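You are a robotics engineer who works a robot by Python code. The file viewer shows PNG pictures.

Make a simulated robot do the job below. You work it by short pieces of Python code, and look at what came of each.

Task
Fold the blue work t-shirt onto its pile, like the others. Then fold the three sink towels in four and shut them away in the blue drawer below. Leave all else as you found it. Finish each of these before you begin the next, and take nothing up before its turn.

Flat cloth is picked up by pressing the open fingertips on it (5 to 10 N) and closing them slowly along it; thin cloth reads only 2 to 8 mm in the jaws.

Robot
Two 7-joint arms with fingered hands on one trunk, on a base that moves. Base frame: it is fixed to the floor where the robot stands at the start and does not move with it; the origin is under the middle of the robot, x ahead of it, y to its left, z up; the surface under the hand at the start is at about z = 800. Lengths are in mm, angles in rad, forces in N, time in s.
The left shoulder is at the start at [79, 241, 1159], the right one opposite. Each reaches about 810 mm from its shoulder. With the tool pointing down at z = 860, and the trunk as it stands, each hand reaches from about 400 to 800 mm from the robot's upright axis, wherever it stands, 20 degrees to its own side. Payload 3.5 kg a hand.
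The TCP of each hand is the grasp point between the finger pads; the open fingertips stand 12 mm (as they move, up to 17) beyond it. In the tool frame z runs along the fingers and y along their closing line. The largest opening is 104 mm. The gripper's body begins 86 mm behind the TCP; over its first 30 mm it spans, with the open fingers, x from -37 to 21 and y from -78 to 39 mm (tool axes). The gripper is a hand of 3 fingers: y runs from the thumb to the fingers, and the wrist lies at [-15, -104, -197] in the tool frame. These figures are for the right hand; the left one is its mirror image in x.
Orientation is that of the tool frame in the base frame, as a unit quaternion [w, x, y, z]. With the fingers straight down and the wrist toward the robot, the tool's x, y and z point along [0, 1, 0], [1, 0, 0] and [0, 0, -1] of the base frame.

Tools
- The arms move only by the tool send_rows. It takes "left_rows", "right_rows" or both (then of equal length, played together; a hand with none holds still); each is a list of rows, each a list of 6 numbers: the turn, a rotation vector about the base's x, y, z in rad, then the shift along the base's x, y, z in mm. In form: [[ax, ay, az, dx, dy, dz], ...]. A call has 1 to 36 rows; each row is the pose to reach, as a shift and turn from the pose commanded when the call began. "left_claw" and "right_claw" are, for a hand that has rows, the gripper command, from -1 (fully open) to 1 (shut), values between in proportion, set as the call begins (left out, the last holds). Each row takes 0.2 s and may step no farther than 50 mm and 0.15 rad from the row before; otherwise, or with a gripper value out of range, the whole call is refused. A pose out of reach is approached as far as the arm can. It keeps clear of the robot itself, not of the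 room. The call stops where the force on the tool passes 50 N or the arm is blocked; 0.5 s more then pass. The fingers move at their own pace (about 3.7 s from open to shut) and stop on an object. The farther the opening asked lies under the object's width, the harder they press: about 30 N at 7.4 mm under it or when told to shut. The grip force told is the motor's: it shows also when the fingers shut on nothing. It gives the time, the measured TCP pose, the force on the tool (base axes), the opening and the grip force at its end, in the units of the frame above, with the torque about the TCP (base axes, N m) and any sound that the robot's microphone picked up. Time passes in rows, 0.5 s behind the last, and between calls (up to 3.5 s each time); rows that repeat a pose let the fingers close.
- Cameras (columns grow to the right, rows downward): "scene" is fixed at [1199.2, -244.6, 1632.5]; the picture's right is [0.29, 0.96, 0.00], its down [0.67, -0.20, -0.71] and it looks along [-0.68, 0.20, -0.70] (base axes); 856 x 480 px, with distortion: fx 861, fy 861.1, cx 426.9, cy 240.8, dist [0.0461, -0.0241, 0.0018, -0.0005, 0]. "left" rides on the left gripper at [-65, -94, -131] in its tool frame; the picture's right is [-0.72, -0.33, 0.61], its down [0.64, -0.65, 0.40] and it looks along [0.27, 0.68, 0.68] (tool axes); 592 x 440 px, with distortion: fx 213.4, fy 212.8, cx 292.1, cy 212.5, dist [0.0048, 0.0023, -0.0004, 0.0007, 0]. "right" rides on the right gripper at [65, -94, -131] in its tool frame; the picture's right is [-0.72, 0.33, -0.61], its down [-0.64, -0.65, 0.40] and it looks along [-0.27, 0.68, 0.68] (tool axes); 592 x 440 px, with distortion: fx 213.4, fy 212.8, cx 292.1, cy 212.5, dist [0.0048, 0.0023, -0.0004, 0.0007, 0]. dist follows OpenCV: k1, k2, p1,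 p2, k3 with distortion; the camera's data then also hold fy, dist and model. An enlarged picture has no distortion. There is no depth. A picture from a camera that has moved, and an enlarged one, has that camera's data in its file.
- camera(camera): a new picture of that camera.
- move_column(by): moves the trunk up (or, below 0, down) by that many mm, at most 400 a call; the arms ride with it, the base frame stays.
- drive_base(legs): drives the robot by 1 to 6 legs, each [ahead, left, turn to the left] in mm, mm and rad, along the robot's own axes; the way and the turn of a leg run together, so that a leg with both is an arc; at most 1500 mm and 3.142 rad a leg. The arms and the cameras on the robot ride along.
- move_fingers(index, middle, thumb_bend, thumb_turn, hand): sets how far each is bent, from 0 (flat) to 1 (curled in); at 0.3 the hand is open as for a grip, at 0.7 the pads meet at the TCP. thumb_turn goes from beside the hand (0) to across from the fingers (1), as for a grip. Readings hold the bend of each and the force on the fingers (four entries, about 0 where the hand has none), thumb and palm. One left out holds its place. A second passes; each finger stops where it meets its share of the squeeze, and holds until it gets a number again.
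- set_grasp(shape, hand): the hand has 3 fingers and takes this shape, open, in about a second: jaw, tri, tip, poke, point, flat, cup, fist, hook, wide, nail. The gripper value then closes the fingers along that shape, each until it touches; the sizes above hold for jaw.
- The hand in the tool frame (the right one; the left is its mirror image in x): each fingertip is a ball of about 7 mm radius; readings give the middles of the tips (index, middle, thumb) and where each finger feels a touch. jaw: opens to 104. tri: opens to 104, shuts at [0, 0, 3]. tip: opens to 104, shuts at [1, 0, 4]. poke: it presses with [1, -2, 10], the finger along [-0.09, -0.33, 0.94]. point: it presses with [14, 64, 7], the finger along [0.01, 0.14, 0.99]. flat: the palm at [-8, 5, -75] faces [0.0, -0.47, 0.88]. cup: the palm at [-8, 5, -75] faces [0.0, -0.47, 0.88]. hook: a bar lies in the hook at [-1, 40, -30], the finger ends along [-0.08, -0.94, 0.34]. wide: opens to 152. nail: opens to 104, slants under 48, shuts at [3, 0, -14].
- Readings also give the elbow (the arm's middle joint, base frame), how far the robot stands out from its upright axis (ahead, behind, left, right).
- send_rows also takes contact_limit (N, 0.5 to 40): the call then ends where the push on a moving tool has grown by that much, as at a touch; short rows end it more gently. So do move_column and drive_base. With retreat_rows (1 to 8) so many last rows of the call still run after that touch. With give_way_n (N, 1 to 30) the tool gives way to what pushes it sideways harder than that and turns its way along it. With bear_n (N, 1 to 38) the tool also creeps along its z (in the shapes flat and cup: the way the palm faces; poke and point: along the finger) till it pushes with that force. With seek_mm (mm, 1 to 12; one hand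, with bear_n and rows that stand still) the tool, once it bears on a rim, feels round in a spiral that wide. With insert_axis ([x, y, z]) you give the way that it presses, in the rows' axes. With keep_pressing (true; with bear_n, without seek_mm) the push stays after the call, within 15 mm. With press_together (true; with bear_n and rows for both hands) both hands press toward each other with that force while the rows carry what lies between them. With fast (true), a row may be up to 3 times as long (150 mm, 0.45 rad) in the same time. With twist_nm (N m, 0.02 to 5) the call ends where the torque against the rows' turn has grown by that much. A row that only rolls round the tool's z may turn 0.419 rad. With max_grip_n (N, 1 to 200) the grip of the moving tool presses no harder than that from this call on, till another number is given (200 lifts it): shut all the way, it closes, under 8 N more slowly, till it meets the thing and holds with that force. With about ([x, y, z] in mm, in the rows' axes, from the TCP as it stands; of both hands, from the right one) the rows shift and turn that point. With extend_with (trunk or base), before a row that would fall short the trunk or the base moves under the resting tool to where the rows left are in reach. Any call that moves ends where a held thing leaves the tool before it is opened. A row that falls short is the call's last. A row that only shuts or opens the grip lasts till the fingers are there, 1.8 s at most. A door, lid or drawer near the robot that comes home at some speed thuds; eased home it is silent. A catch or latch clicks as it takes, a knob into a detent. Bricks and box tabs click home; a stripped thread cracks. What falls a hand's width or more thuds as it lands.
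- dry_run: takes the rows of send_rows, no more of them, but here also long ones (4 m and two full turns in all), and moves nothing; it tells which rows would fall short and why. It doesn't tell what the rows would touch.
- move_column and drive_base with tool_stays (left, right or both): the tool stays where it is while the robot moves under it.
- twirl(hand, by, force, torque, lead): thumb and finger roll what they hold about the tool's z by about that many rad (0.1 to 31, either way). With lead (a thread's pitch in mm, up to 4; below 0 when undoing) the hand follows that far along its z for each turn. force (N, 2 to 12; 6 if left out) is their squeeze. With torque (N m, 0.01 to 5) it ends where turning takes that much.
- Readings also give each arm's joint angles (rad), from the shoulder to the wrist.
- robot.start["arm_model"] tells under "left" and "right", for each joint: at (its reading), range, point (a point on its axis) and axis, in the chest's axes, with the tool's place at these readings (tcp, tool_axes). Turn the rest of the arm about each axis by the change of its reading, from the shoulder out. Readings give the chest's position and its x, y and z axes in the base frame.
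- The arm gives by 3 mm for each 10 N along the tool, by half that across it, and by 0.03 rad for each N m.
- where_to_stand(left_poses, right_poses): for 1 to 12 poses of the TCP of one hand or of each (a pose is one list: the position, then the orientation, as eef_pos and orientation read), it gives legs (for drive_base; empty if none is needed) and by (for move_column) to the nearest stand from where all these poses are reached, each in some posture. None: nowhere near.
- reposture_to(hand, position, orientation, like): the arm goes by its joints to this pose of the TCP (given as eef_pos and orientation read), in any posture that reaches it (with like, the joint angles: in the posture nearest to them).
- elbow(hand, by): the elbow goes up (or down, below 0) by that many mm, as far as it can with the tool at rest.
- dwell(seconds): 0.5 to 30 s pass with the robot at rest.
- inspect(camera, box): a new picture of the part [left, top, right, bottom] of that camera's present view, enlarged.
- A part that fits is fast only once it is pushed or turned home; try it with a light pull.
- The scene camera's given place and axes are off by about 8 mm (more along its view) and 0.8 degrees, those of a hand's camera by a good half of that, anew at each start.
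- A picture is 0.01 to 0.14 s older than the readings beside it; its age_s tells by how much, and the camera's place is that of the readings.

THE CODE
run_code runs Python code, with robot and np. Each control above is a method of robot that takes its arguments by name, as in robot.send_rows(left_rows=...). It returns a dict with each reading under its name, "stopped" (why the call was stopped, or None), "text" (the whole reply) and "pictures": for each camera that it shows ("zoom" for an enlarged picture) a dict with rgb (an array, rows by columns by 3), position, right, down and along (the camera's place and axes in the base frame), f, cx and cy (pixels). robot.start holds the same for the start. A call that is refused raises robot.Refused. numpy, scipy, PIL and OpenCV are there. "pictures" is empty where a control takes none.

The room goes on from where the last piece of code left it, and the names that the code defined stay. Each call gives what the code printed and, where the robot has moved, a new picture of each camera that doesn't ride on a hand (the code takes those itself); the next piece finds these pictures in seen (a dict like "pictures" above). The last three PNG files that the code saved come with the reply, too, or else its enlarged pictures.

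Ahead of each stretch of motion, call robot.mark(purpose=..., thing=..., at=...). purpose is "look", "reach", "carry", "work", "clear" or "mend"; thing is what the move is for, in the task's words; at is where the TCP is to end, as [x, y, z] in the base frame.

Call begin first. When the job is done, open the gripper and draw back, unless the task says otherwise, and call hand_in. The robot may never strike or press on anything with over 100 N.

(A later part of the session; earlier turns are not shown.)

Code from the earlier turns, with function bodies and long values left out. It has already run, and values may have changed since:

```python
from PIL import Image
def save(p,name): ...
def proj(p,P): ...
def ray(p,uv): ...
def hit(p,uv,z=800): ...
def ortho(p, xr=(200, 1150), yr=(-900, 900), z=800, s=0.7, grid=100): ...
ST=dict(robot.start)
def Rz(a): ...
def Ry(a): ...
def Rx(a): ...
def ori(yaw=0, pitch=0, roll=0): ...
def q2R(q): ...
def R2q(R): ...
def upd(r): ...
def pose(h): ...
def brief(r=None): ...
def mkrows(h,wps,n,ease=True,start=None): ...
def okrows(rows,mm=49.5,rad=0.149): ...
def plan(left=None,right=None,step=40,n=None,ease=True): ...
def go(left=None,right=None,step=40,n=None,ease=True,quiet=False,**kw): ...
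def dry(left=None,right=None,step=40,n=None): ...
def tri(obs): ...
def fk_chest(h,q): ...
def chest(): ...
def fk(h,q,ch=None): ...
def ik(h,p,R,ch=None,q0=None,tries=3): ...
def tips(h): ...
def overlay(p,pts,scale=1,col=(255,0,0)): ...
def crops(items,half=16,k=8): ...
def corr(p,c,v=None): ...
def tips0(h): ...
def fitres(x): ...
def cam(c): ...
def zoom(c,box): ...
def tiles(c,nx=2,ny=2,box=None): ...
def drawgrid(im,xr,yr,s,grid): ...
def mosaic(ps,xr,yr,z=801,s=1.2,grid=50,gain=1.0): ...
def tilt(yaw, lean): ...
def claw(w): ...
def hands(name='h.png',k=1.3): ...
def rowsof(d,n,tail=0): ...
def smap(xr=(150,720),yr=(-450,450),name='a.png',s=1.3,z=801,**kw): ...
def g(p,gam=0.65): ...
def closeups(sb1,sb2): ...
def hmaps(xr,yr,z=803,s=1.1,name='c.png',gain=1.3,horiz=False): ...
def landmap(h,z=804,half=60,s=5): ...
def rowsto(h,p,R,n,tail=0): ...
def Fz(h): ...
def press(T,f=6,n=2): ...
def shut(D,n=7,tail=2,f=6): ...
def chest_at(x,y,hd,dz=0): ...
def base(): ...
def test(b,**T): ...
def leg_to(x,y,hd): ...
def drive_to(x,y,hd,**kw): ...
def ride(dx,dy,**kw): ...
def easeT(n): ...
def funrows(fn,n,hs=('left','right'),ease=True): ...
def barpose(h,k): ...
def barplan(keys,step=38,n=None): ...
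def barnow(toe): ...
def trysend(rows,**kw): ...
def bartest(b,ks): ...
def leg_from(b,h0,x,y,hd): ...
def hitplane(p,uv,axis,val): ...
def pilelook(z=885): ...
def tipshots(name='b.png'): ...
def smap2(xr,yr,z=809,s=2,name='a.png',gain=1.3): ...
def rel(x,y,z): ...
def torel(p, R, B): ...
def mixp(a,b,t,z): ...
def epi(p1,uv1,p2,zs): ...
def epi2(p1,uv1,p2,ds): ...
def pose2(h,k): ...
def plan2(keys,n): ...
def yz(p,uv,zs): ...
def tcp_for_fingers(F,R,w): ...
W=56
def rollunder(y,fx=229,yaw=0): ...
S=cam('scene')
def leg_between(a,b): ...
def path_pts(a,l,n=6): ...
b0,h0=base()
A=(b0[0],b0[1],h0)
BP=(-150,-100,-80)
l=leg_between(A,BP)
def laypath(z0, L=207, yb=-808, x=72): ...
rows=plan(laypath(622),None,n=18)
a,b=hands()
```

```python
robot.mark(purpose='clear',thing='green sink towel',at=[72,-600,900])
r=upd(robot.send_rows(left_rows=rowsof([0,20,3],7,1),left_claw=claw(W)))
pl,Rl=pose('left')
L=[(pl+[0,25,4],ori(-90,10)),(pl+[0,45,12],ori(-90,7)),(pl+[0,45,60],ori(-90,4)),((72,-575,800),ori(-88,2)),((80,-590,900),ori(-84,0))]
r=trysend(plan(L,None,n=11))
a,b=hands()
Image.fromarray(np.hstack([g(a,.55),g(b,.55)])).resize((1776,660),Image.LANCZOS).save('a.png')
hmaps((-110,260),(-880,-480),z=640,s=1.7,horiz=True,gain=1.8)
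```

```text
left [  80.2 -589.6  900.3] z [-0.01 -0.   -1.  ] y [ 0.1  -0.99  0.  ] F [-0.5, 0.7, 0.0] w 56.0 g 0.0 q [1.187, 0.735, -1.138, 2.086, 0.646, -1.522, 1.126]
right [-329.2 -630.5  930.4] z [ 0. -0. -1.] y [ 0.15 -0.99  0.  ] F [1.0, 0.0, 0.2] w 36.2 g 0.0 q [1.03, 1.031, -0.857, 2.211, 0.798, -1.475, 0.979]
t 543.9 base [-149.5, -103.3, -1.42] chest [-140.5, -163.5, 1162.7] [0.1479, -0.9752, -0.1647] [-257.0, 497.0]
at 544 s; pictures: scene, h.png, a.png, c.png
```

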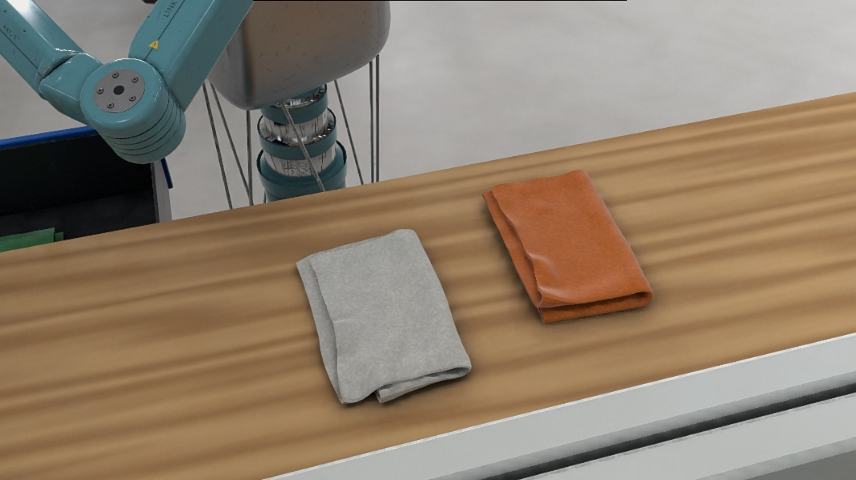

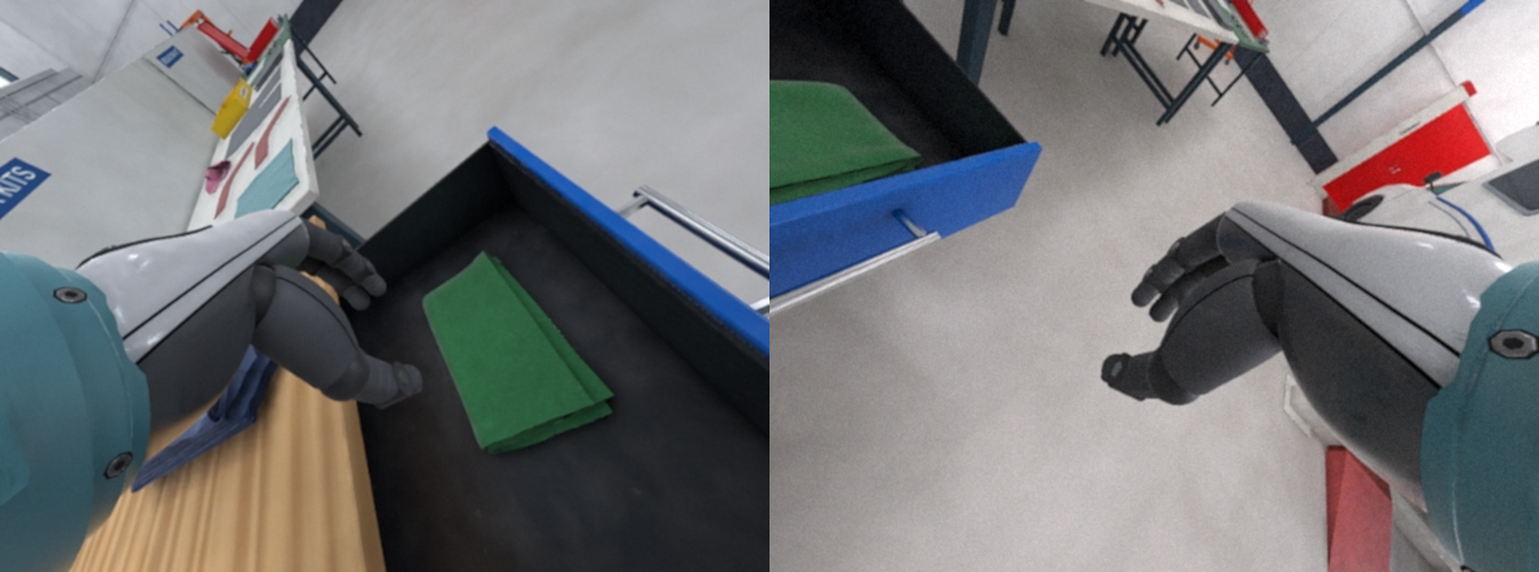

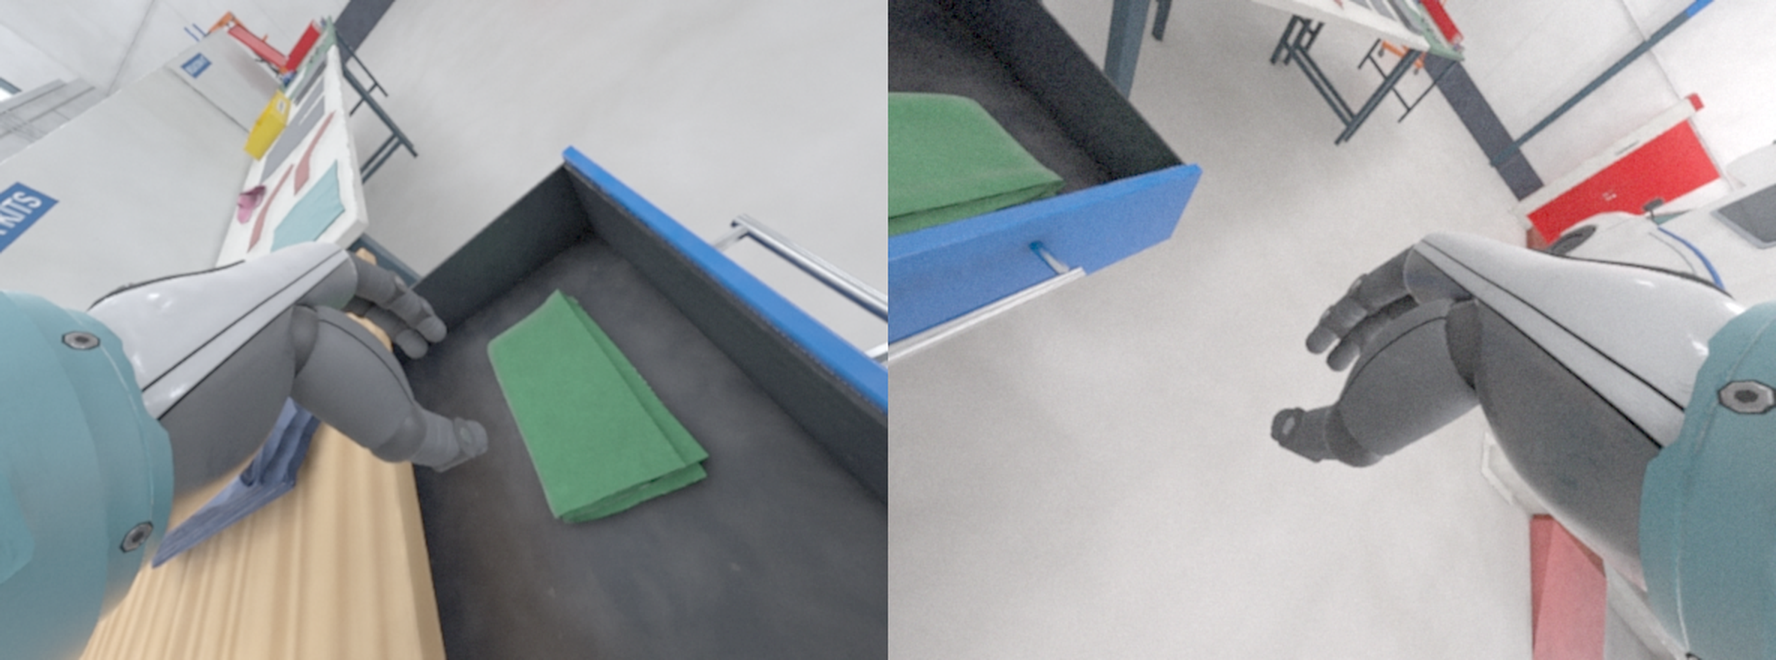

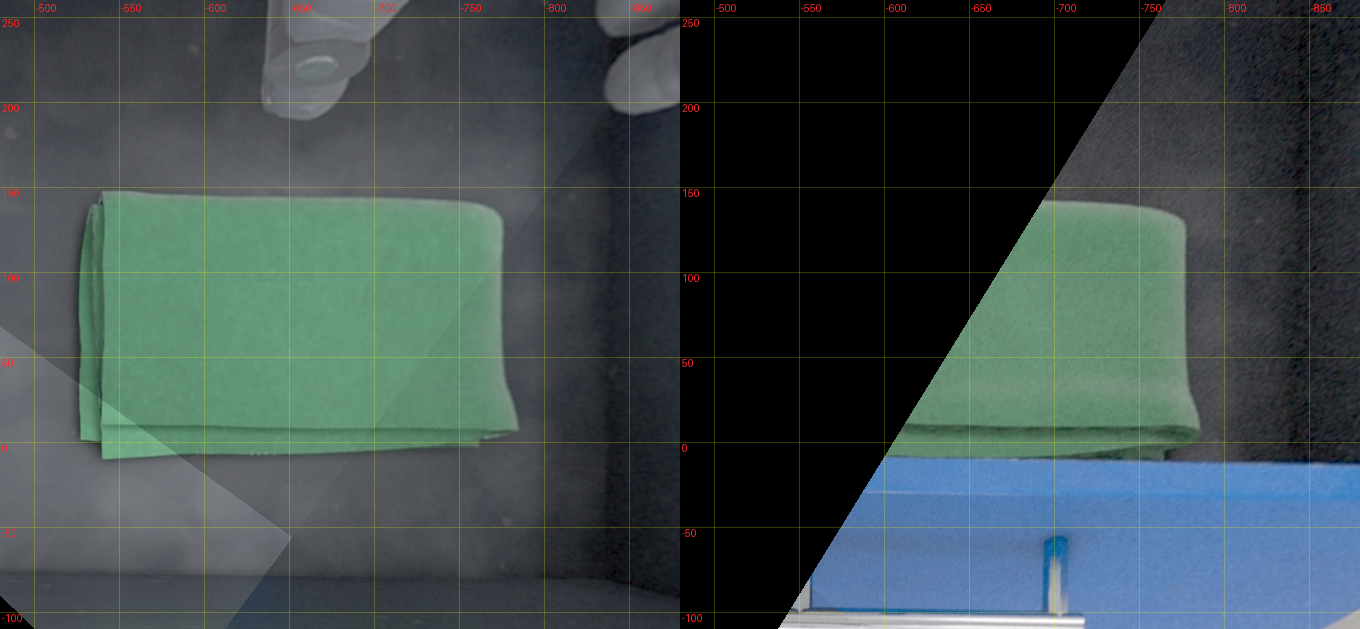

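```python
a=zoom('left',[350,265,490,365]);Image.fromarray(g(a,.55)).resize((1184,888),Image.LANCZOS).save('a.png')
Z=zoom('scene',[0,205,90,258]);Image.fromarray(g(Z,.55)).save('b.png')
BW=(-245,-170,-8)
for BW in [(-245,-170,-8),(-250,-100,-15)]:
  test(BW,left=[((390,-88,822),ori(3,4)),((200,-88,822),ori(3,4)),((210,-88,793),ori(3,56)),((240,-88,950),ori(0,36)),((260,-88,1050),ori(0,22))])
```

```text
(-245, -170, -8)
   l 0 [ 1.13  0.52 -1.17  1.56  0.4  -1.32  1.18]
   l 0 [ 0.99  0.69 -1.38  2.28  0.22 -1.74  1.57]
   l 0 [ 0.61  0.57 -1.64  1.87 -1.16 -1.72  1.83]
   l 0 [ 0.9   0.67 -1.27  2.48 -0.38 -1.82  1.31]
   l 0 [ 1.39  0.64 -1.07  2.42  0.47 -2.    1.35]
(-250, -100, -15)
   l 0 [ 1.13  0.51 -1.17  1.56  0.36 -1.4   1.29]
   l 0 [ 1.01  0.58 -1.4   2.22  0.22 -1.87  1.68]
   l 0 [ 0.65  0.43 -1.67  1.79 -1.1  -1.87  1.8 ]
   l 0 [ 0.92  0.53 -1.29  2.4  -0.45 -1.99  1.3 ]
   l 0 [ 1.72  0.61 -1.41  2.36  0.64 -2.01  1.7 ]
at 544 s; pictures: a.png, b.png
```

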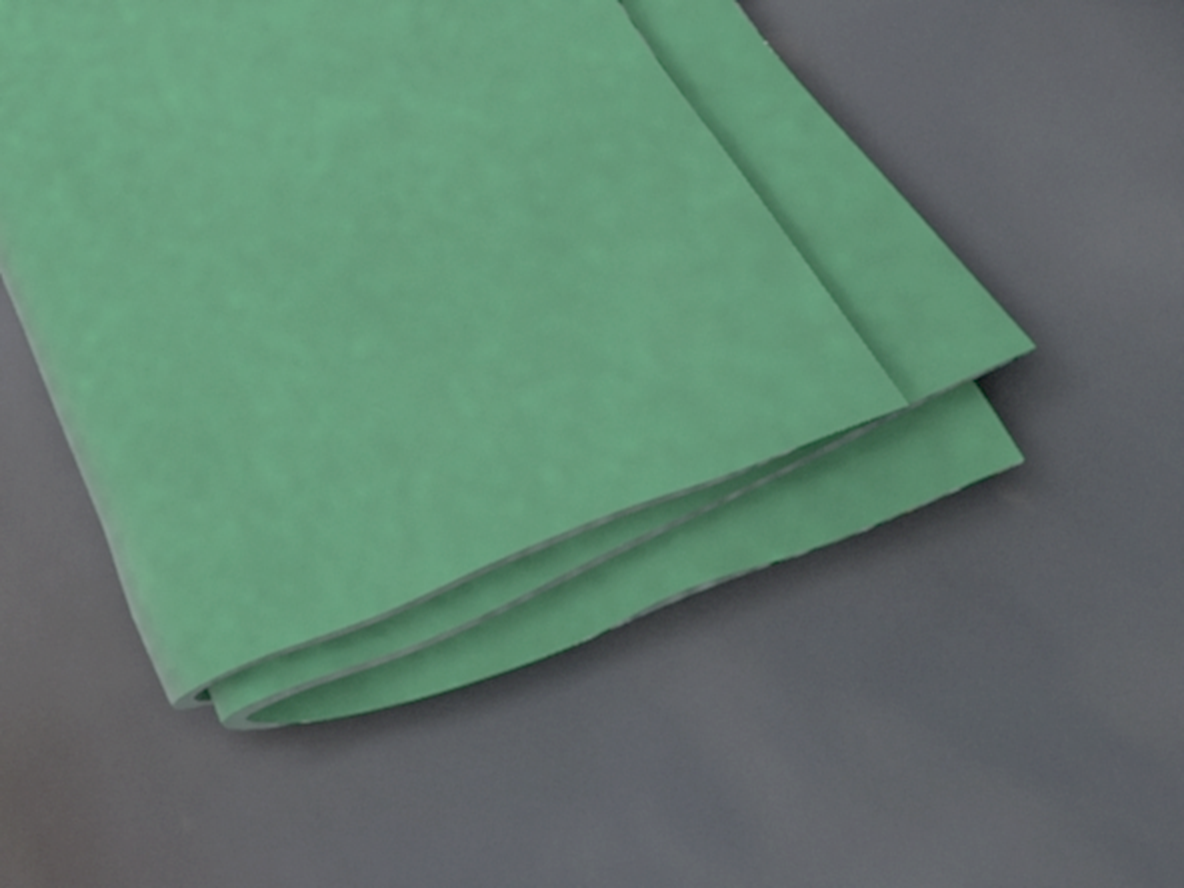

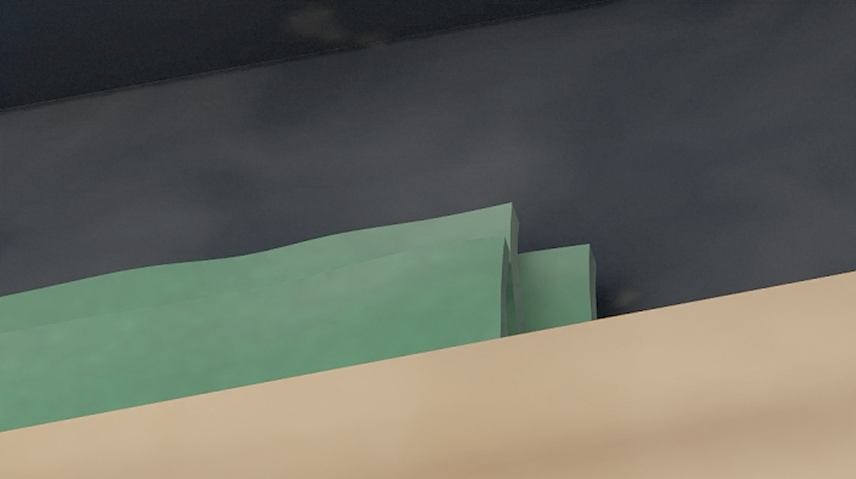

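```python
robot.mark(purpose='reach',thing='white sink towel',at=[388,-94,823])
b0,h0=base();A=(b0[0],b0[1],h0);BW=(-290,-200,0);l=leg_between(A,BW)
print([round(np.linalg.norm(p-[-103,-345])) for p,h in path_pts(A,l,6)])
drive_to(*BW)
W=70;yg=-94;R0=ori(0,4);P0=tcp_for_fingers((431,yg,850),R0,W)
r=trysend(plan([(P0+[-25,0,22],R0),(P0-[0,0,21],R0)],None),left_claw=claw(W))
press({'left':(P0-[0,0,27],R0)},f=4)
print(tips('left'));tipshots()
```

```text
[253, 257, 257, 254, 247, 237]
leg [ -47.373 -179.648    1.42 ]
left [225.1 -50.9 899.8] z [ 0.   -0.01 -1.  ] y [ 1.   -0.05  0.  ] F [-0.8, 0.5, -0.1] w 56.0 g 0.0 q [1.187, 0.733, -1.14, 2.086, 0.644, -1.522, 1.127]
right [ 200.3 -461.4  930.3] z [ 0.  0. -1.] y [ 1.   -0.01  0.  ] F [-0.1, 1.0, 0.0] w 36.2 g 0.1 q [1.03, 1.031, -0.857, 2.211, 0.798, -1.475, 0.979]
t 547.9 base [-291.5, -199.3, -0.012] chest [-230.7, -201.0, 1162.7] [0.9863, -0.0087, -0.1648] [-257.0, 497.0]
(array([-291.5, -199.3]), np.float64(-0.5041898451633419))
left [388.2 -94.4 830.8] z [ 0.06  0.   -1.  ] y [1.   0.   0.06] F [-0.6, 0.5, 0.3] w 67.2 g 0.0 q [1.255, 0.305, -1.199, 1.183, 0.52, -1.107, 0.925]
right [ 200.3 -461.4  930.5] z [ 0.  0. -1.] y [ 1.   -0.01  0.  ] F [0.4, 1.1, 0.3] w 36.2 g 0.1 q [1.03, 1.031, -0.857, 2.211, 0.798, -1.475, 0.979]
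t 549.4 base [-291.5, -199.3, -0.012] chest [-230.8, -201.2, 1162.5] [0.9863, -0.0084, -0.1649] [-257.0, 497.0]
left [388.9 -93.7 822. ] z [ 0.08 -0.   -1.  ] y [1.   0.   0.08] F [-1.1, 0.4, 2.3] w 67.5 g 0.0 q [1.237, 0.305, -1.203, 1.175, 0.496, -1.079, 0.937]
right [ 200.1 -461.6  930.4] z [ 0.  0. -1.] y [ 1.   -0.01  0.  ] F [-0.2, 1.0, 0.5] w 36.2 g 0.1 q [1.03, 1.033, -0.857, 2.211, 0.798, -1.475, 0.979]
t 550.7 base [-291.5, -199.3, -0.012] chest [-231.1, -201.3, 1162.5] [0.9863, -0.0084, -0.1646] [-257.0, 497.0]
[[431.099  -99.2036 821.0829]
 [430.7323 -81.8042 820.6284]
 [347.4904 -93.7071 815.3634]]
at 551 s; pictures: scene, b.png
```

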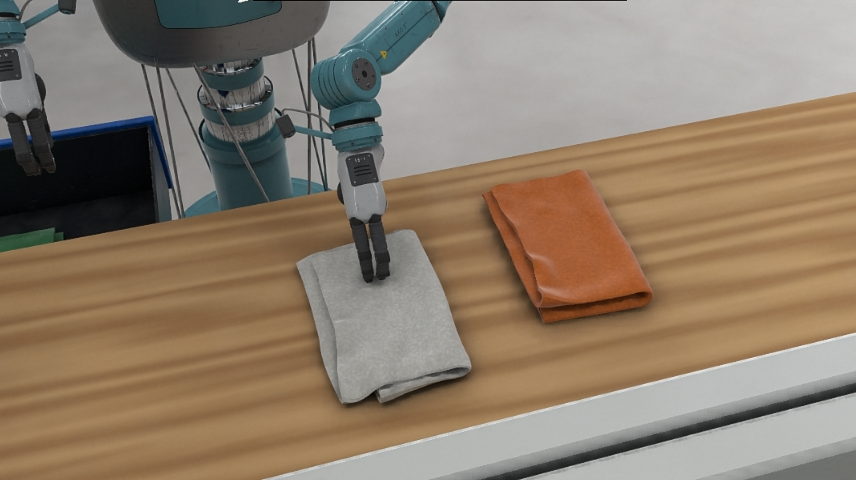

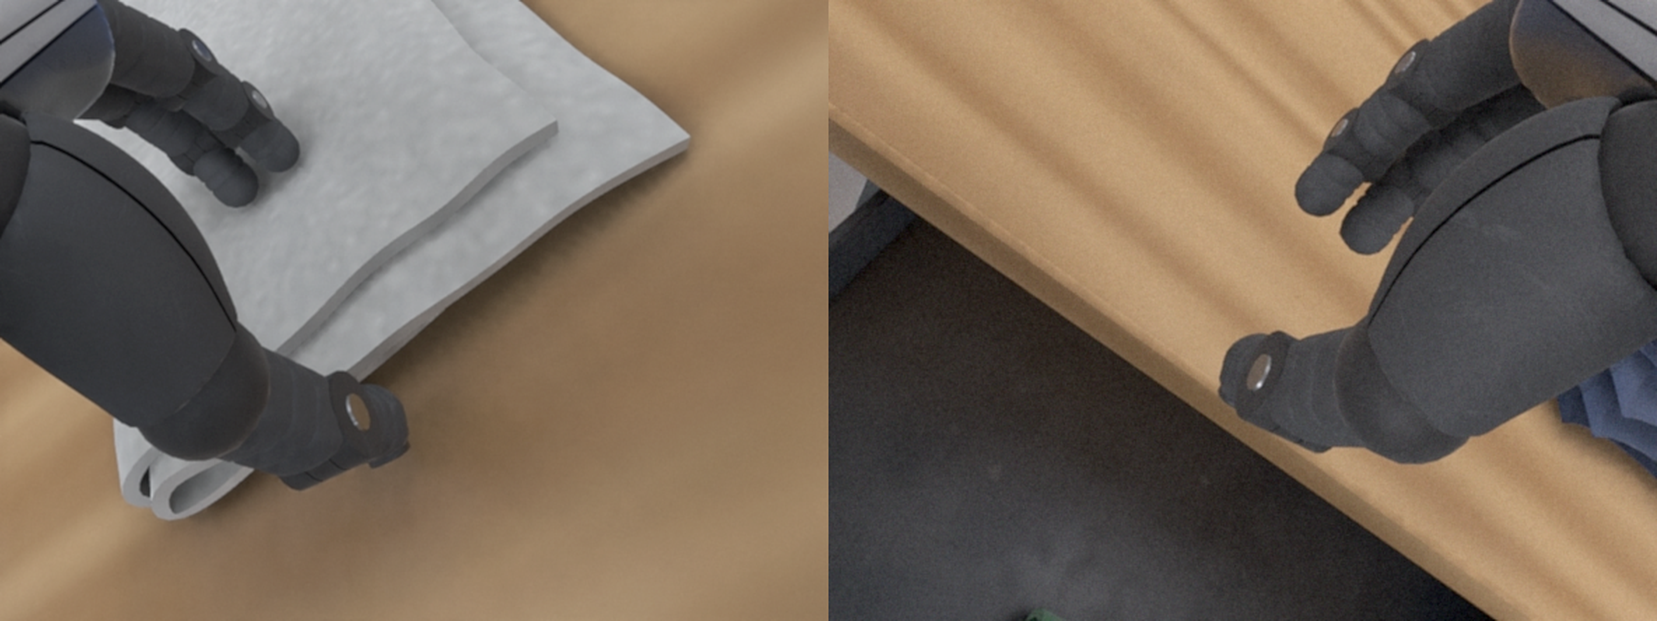

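```python
robot.mark(purpose='carry',thing='white sink towel',at=[216,-94,815])
def dragroll(yg,edge,yaw=0):
    F=tips('left')[:2].mean(0)
    r=upd(robot.send_rows(left_rows=rowsof([edge+69-F[0],0,-0.5],9),bear_n=4));brief(r)
    F=tips('left')[:2].mean(0);print(F)
    L=[(tcp_for_fingers((edge+fx,yg,F[2]+1.2),ori(yaw,p),W-1),ori(yaw,p)) for fx,p in((59,20),(44,36),(26,50),(15,56))]
    return trysend(plan(L,None,n=9))
r=dragroll(yg,223)
print(tips('left'))
a=zoom('left',[220,150,420,300]);Image.fromarray(g(a,.6)).resize((1184,888),Image.LANCZOS).save('a.png')
```

```text
left [252.9 -94.4 818.6] z [ 0.09 -0.   -1.  ] y [ 1.   -0.    0.09] F [2.4, 0.0, 7.1] w 69.8 g 0.1 q [1.023, 0.545, -1.21, 1.868, 0.304, -1.401, 1.204]
right [ 200.1 -461.8  930.3] z [ 0.  0. -1.] y [ 1.   -0.01  0.  ] F [0.1, 1.4, 0.4] w 36.2 g 0.1 q [1.03, 1.033, -0.857, 2.211, 0.798, -1.475, 0.979]
t 553.1 base [-291.5, -199.4, -0.012] chest [-231.0, -201.5, 1162.5] [0.9863, -0.0085, -0.1647] [-257.0, 497.0]
[294.9315 -91.2664 817.9881]
left [209.9 -93.1 785.9] z [ 0.82  0.01 -0.57] y [0.57 0.   0.82] F [0.9, -0.3, 3.8] w 69.1 g 0.0 q [0.644, 0.546, -1.517, 1.749, -1.141, -1.386, 1.881]
right [ 200.1 -461.7  930.4] z [ 0.  0. -1.] y [ 1.   -0.01  0.  ] F [0.2, 1.5, 0.3] w 36.2 g 0.1 q [1.03, 1.031, -0.857, 2.211, 0.798, -1.475, 0.979]
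t 555.3 base [-291.5, -199.3, -0.012] chest [-231.1, -201.3, 1162.5] [0.9863, -0.0085, -0.1647] [-257.0, 497.0]
[[237.3358 -99.0462 819.233 ]
 [237.3999 -81.8447 818.6392]
 [186.8206 -93.4187 748.2457]]
at 555 s; pictures: scene, a.png
```

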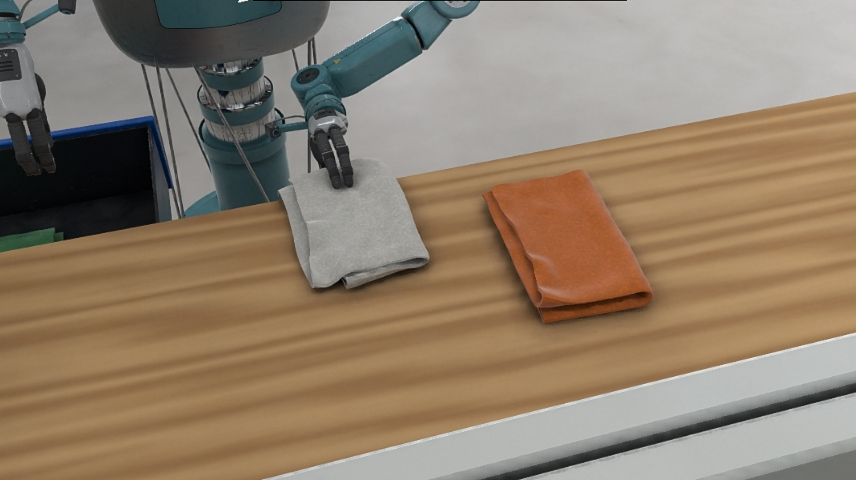

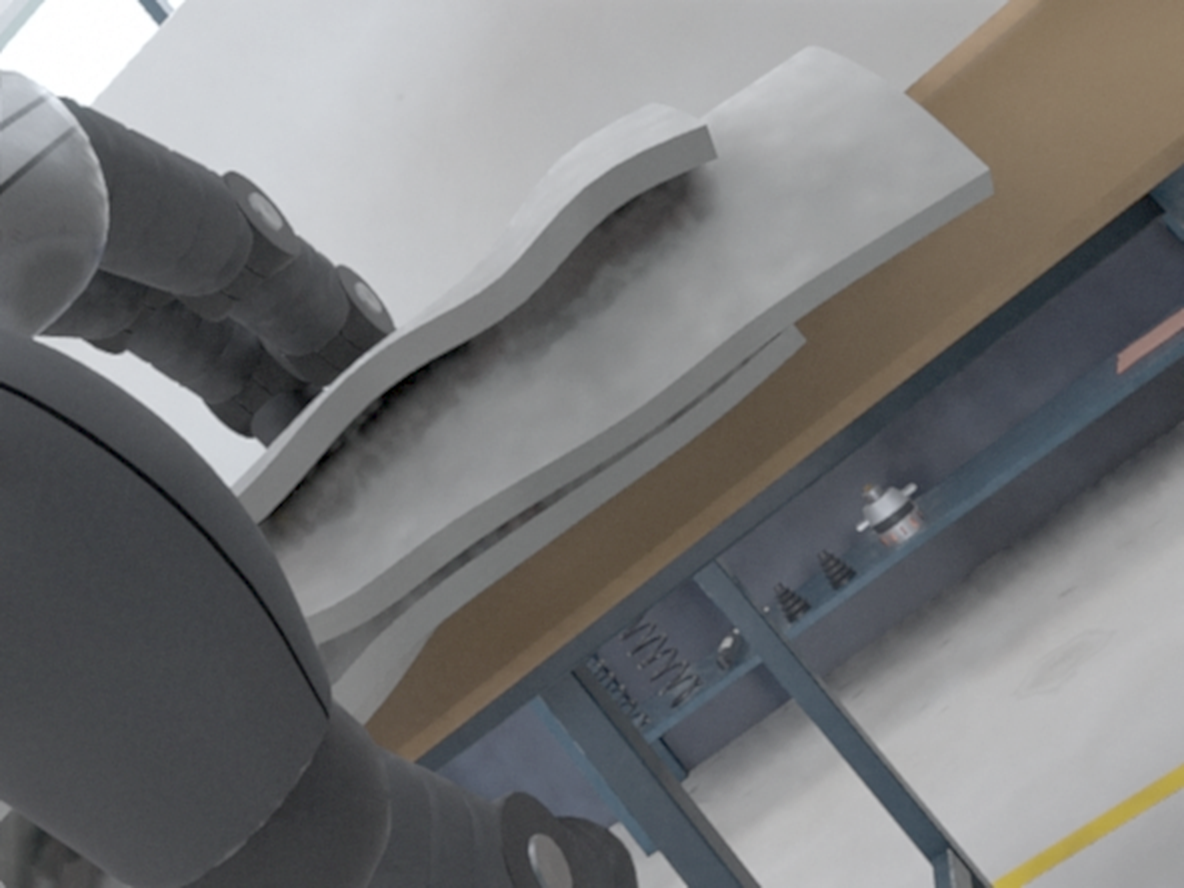

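```python
import inspect as _i
print(pose('left'),pose('right'),base(), tips('left'))
hands()
```

```text
(array([209.9, -93.1, 785.9]), array([[-0.007 ,  0.5682,  0.8229],
       [ 1.    ,  0.003 ,  0.0064],
       [ 0.0011,  0.8229, -0.5682]])) (array([ 200.1, -461.7,  930.4]), array([[ 0.0113,  0.9999,  0.0014],
       [ 0.9999, -0.0113,  0.0042],
       [ 0.0043,  0.0014, -1.    ]])) (array([-291.5, -199.3]), np.float64(-0.4927315565767712)) [[237.3358 -99.0462 819.233 ]
 [237.3999 -81.8447 818.6392]
 [186.8206 -93.4187 748.2457]]
at 556 s; pictures: h.png
```

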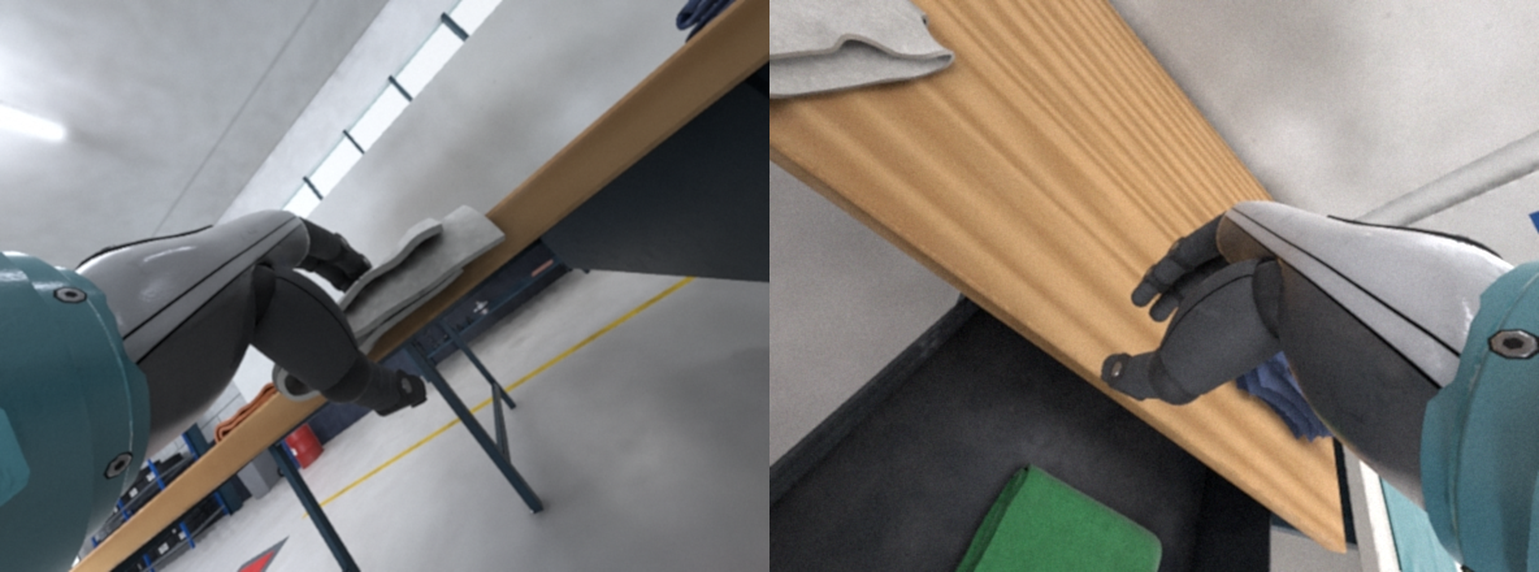

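```python
yg=-94
robot.mark(purpose='reach',thing='white sink towel',at=[216,yg,814])
shut({'left':np.array([216,yg,814])-pose('left')[0]},n=11,tail=3,f=None)
print(tips('left'))
z=zoom('left',[230,170,400,300]);Image.fromarray(z['rgb']).save('b.png')
```

```text
left [215.2 -94.2 811.4] z [ 0.82  0.01 -0.57] y [0.57 0.   0.82] F [-1.5, 1.3, -1.3] w 31.4 g 0.0 q [0.663, 0.569, -1.485, 1.84, -1.093, -1.379, 1.799]
right [ 200.3 -461.5  930.4] z [ 0.  0. -1.] y [ 1.   -0.01  0.  ] F [0.1, 1.0, 0.2] w 36.2 g 0.1 q [1.03, 1.031, -0.857, 2.211, 0.798, -1.475, 0.979]
t 559.1 base [-291.5, -199.3, -0.012] chest [-230.8, -201.2, 1162.5] [0.9863, -0.0085, -0.1649] [-257.0, 497.0]
[[ 231.7124 -100.9226  827.5653]
 [ 231.9979  -83.0316  830.8668]
 [ 206.5635  -93.7034  792.7878]]
at 559 s; pictures: scene, b.png
```

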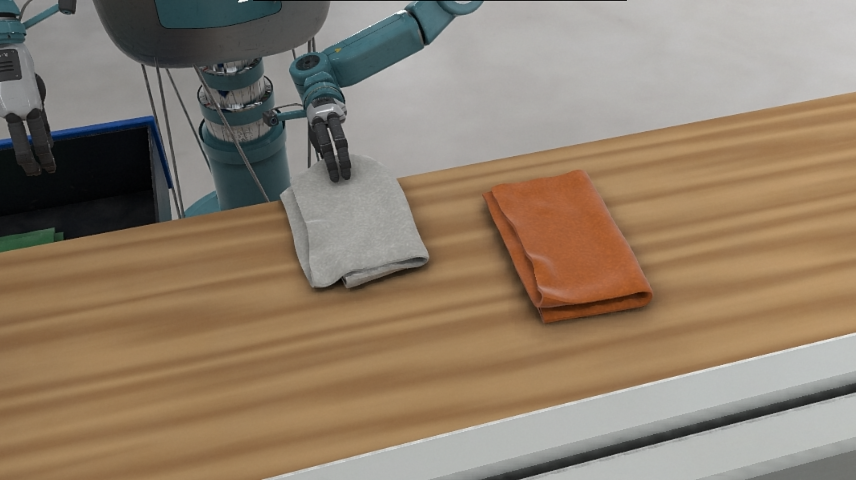

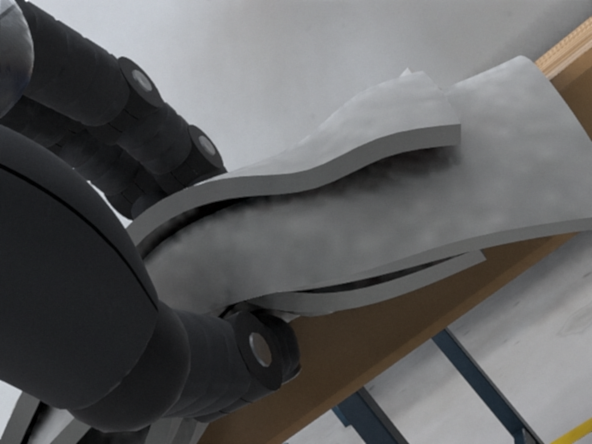

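```python
r=robot.camera(camera='left');print(r['text'][:1500]);print([k for k in r.keys()])
z=zoom('left',[230,170,400,300]);Image.fromarray(z['rgb']).save('b.png')
```

```text
taken
['stopped', 'text', 'taken', 'pictures']
at 560 s; pictures: b.png
```

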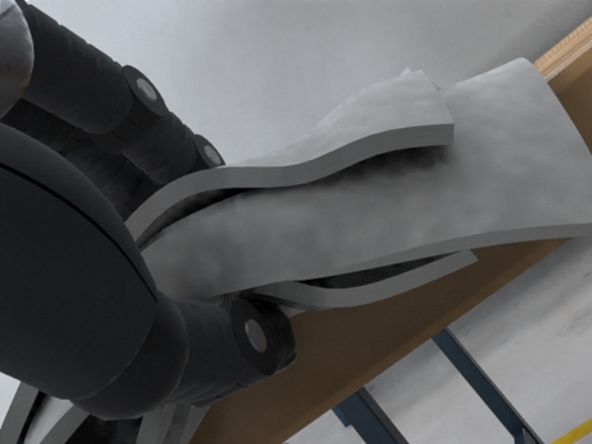

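```python
r=upd(robot.dwell(seconds=0.8));brief(r);print(r['text'][:1800])
z=zoom('left',[230,170,400,300]);Image.fromarray(z['rgb']).save('b.png')
```

```text
left [215.1 -94.2 812.1] z [ 0.82  0.01 -0.57] y [0.57 0.   0.82] F [-0.9, 1.4, 0.6] w 10.2 g 1.8 q [0.663, 0.569, -1.485, 1.841, -1.093, -1.381, 1.799]
right [ 200.2 -461.6  930.4] z [ 0.  0. -1.] y [ 1.   -0.01  0.  ] F [0.2, 1.0, 0.0] w 36.2 g 0.1 q [1.03, 1.031, -0.857, 2.211, 0.798, -1.475, 0.979]
t 560.4 base [-291.5, -199.3, -0.012] chest [-230.9, -201.3, 1162.5] [0.9863, -0.0085, -0.1648] [-257.0, 497.0]
clock: 560.4
left_eef_pos: [215.1, -94.2, 812.1]
left_orientation: [0.325, 0.625, 0.629, 0.329]
left_contact_force: [-0.9, 1.4, 0.6]
left_mean force: [-1.42, 1.14, 0.16]
left_moment: [-0.1, -0.24, -0.14]
left_grip_width: 10.2
left_grasp_force: 1.8
left_shape: jaw
left_bend: [0.64, 0.64, 0.65, 1.0]
left_finger forces: [0.0, 0.0, 0.0, 0.0, 0.0, 0.0]
left_fingertips: [[-6.0, 13.6, 5.3], [10.5, 13.3, 3.9], [-0.9, -15.7, 4.7]]
left_joint angles: [0.663, 0.569, -1.485, 1.841, -1.093, -1.381, 1.799]
left_elbow: [-77.0, 177.0, 924.0]
right_eef_pos: [200.2, -461.6, 930.4]
right_orientation: [-0.001, 0.711, 0.703, 0.002]
right_contact_force: [0.2, 1.0, 0.0]
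right_mean force: [0.1, 1.13, 0.25]
right_moment: [-0.12, 0.06, -0.06]
right_grip_width: 36.2
right_grasp_force: 0.1
right_shape: jaw
right_bend: [0.56, 0.56, 0.56, 1.0]
right_finger forces: [0.0, 0.1, 0.0, 0.0, 0.1, 0.0]
right_fingertips: [[6.4, 25.5, 4.1], [-10.3, 25.1, 4.0], [0.2, -26.5, 2.7]]
right_joint angles: [1.03, 1.031, -0.857, 2.211, 0.798, -1.475, 0.979]
right_elbow: [-71.0, -691.0, 1061.0]
trunk travel left (down, up): [-257.0, 497.0]
robot x, y, heading: [-291.5, -199.3, -0.012]
stands out: [560.0, 240.0, 440.0, 560.0]
chest position: [-230.9, -201.3, 1162.5]
chest axes: [[0.9863, -0.0085, -0.1648], [0.0086, 1.0, 0.0], [0.1648, -0.0014, 0.9863]]
stops so far: 1
at 561 s; pictures: scene, b.png
```

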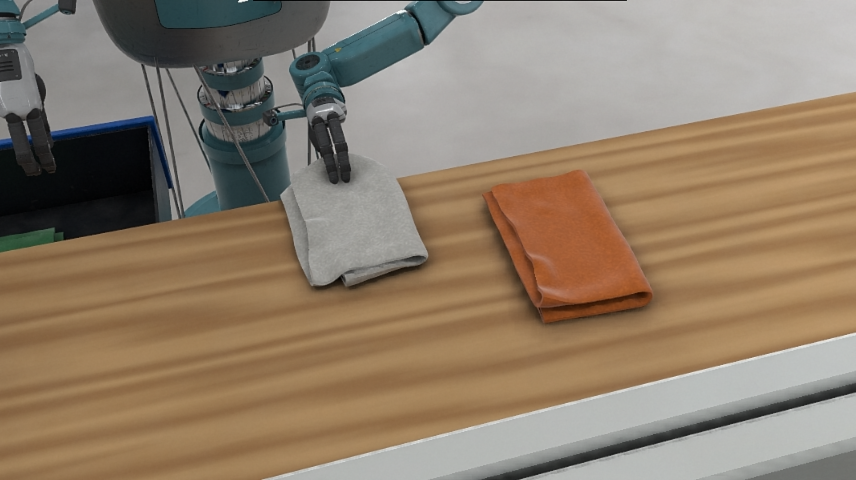

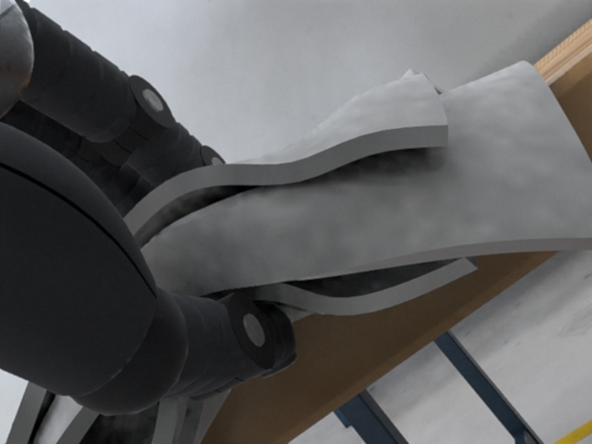

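```python
r=upd(robot.dwell(seconds=0.5));brief(r);print(ST['left_finger forces'],ST['left_fingertips'])
A=(-291.5,-199.3,-0.5);B=(-150,-100,-80)
l=leg_between(A,B);print(l)
for p,h in path_pts(A,l,8):
    R=Rz(h)
    lh=p+(R@np.array([600,110,0]))[:2];rh=p+(R@np.array([492,-255,0]))[:2]
    print(p.round(),round(h),'corner dist',np.hypot(*(p-np.array([-103,-345]))).round(),'L',lh.round(),'R',rh.round())
```

```text
left [214.9 -94.3 813.9] z [ 0.82  0.01 -0.57] y [0.57 0.   0.82] F [-1.2, 1.3, 4.0] w 8.3 g 30.2 q [0.663, 0.571, -1.484, 1.845, -1.096, -1.382, 1.798]
right [ 199.9 -461.5  930.6] z [ 0.  0. -1.] y [ 1.   -0.01  0.  ] F [0.1, 1.0, 0.3] w 36.2 g 0.0 q [1.03, 1.031, -0.857, 2.211, 0.798, -1.475, 0.979]
t 561.0 base [-291.5, -199.3, -0.012] chest [-231.3, -201.3, 1162.6] [0.9864, -0.0084, -0.1644] [-257.0, 497.0]
[0.1, 0.0, 0.1, 0.0, 0.0, 0.0] [[-7.6, 10.1, 4.3], [12.0, 12.1, 3.4], [-0.3, -10.0, 1.6]]
[47.56187974021916, 181.42284844096818, -1.387536755335492]
[-283. -177.] -10 corner dist 246.0 L [ 327. -178.] R [ 154. -517.]
[-272. -157.] -20 corner dist 253.0 L [ 329. -263.] R [ 101. -567.]
[-257. -139.] -30 corner dist 257.0 L [ 317. -347.] R [  39. -608.]
[-239. -124.] -40 corner dist 259.0 L [ 290. -428.] R [ -28. -637.]
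[-218. -112.] -50 corner dist 260.0 L [ 250. -503.] R [ -99. -654.]
[-196. -104.] -60 corner dist 258.0 L [ 198. -570.] R [-173. -658.]
[-173. -100.] -70 corner dist 255.0 L [ 135. -627.] R [-245. -650.]
[-150. -100.] -80 corner dist 249.0 L [  63. -672.] R [-316. -629.]
at 561 s; pictures: scene
```

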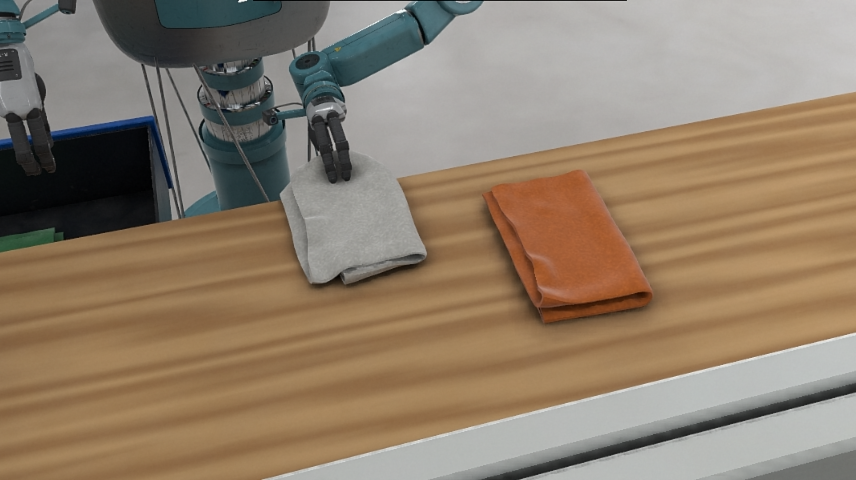

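```python
robot.mark(purpose='carry',thing='white sink towel',at=[72,-607,673])
L=[((220,yg,850),ori(0,50)),((265,yg,950),ori(0,36)),((310,yg,1060),ori(0,22))]
r=trysend(plan(L,None,step=30))
hands()
```

```text
left [ 310.6  -93.9 1058. ] z [ 0.37 -0.   -0.93] y [ 0.93 -0.    0.37] F [-0.7, -0.3, -2.0] w 3.5 g 30.1 q [1.347, 0.476, -0.951, 1.963, 0.396, -1.649, 1.014]
right [ 200.3 -461.4  930.4] z [ 0.  0. -1.] y [ 1.   -0.01  0.  ] F [0.2, 0.4, 0.2] w 36.2 g 0.0 q [1.03, 1.031, -0.857, 2.211, 0.798, -1.475, 0.979]
t 563.8 base [-291.5, -199.3, -0.012] chest [-230.8, -201.2, 1162.5] [0.9863, -0.0085, -0.1649] [-257.0, 497.0]
at 564 s; pictures: scene, h.png
```

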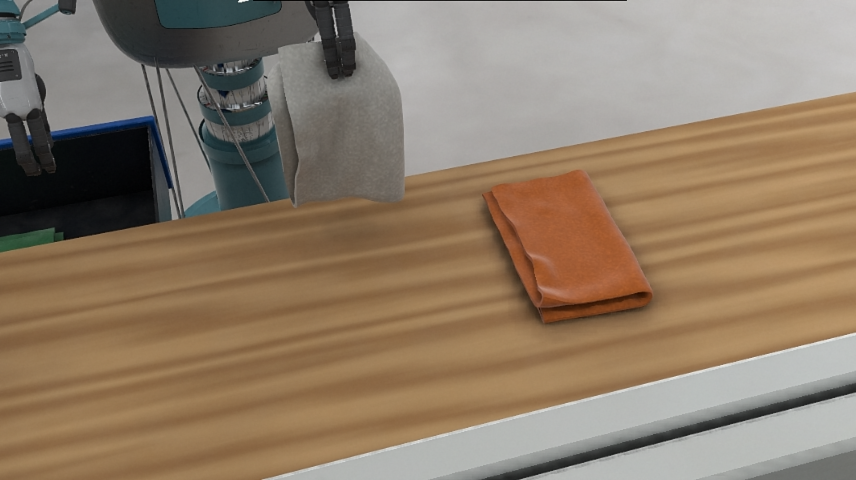

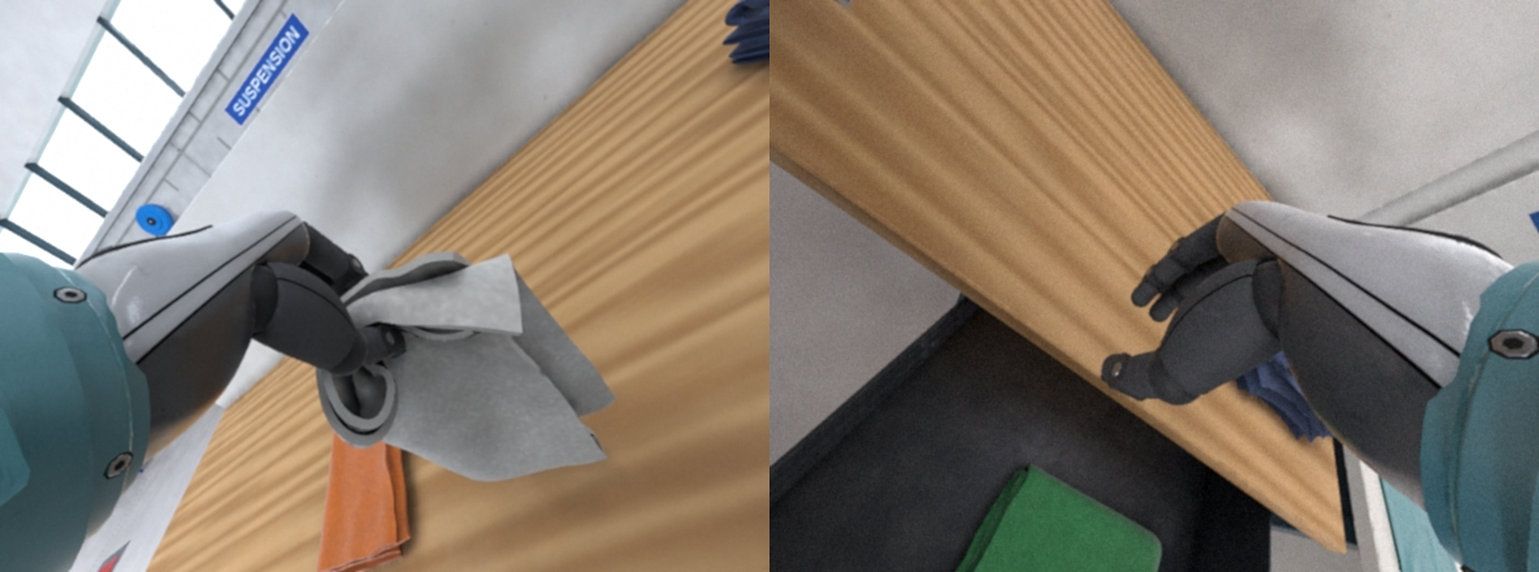

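```python
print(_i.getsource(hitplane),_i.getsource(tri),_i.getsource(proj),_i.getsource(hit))
zs=zoom('scene',[230,0,460,230]);Image.fromarray(zs['rgb']).save('a.png')
zl=zoom('left',[230,170,490,390]);Image.fromarray(zl['rgb']).save('b.png');print(zs['rgb'].shape,zl['rgb'].shape)
```

```text
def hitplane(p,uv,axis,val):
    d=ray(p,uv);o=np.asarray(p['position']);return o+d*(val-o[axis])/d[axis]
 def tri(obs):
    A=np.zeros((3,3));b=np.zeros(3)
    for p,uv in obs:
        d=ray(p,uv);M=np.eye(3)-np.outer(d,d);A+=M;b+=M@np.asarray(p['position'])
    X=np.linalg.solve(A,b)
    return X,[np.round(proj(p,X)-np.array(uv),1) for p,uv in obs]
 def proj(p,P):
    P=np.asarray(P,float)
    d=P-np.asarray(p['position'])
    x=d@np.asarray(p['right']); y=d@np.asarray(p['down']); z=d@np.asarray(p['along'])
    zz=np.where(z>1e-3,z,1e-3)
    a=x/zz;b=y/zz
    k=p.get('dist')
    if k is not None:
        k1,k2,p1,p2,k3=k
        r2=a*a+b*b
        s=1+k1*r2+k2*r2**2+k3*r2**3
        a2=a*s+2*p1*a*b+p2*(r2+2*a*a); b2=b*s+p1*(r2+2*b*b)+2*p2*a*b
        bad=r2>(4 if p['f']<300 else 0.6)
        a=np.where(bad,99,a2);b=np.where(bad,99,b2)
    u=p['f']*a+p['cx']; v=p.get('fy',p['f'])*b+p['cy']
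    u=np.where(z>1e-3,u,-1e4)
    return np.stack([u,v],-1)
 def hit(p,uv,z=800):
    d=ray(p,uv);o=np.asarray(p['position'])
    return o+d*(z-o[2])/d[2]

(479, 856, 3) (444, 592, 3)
at 567 s; pictures: a.png, b.png
```

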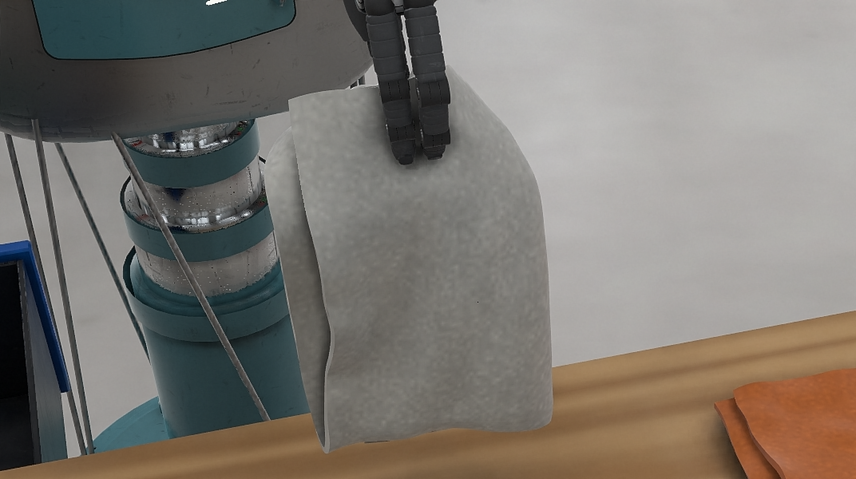

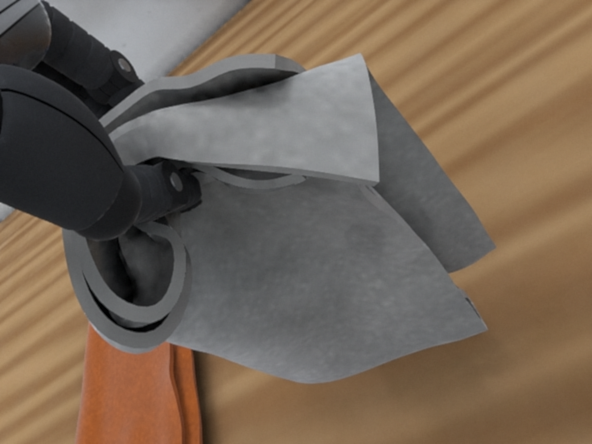

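```python
print(tri([(zs,(328,452)),(zl,(495,246))]))
print(hitplane(zs,(548,425),0,320),hitplane(zs,(328,452),0,330))
print(tri([(zs,(289,99)),(zl,(303,68))]))
r=drive_to(-150,-100,-80)
hands()
```

```text
(array([ 337.7926, -171.3975,  858.4165]), [array([-4.9,  0.7]), array([-5.1,  2.5])])
[320.     -21.5964 827.2205] [ 330.     -167.6595  851.0936]
(array([ 279.8695, -158.0494, 1074.4574]), [array([-3.4,  0.7]), array([-5.8,  3.9])])
leg [ 47.574 181.423  -1.388]
left [  89.9 -657.4 1057.7] z [ 0.08 -0.37 -0.93] y [ 0.2  -0.9   0.38] F [0.0, 0.9, -1.3] w 1.6 g 30.1 q [1.346, 0.476, -0.953, 1.965, 0.394, -1.649, 1.016]
right [-293.2 -632.1  930.4] z [ 0. -0. -1.] y [ 0.21 -0.98  0.  ] F [1.5, 0.2, 0.1] w 36.2 g 0.1 q [1.03, 1.031, -0.857, 2.211, 0.798, -1.475, 0.979]
t 571.1 base [-150.0, -95.3, -1.357] chest [-135.5, -153.8, 1162.5] [0.2116, -0.9634, -0.1648] [-256.0, 498.0]
(array([-150. ,  -95.3]), np.float64(-77.61351010808242))
at 571 s; pictures: scene, h.png
```

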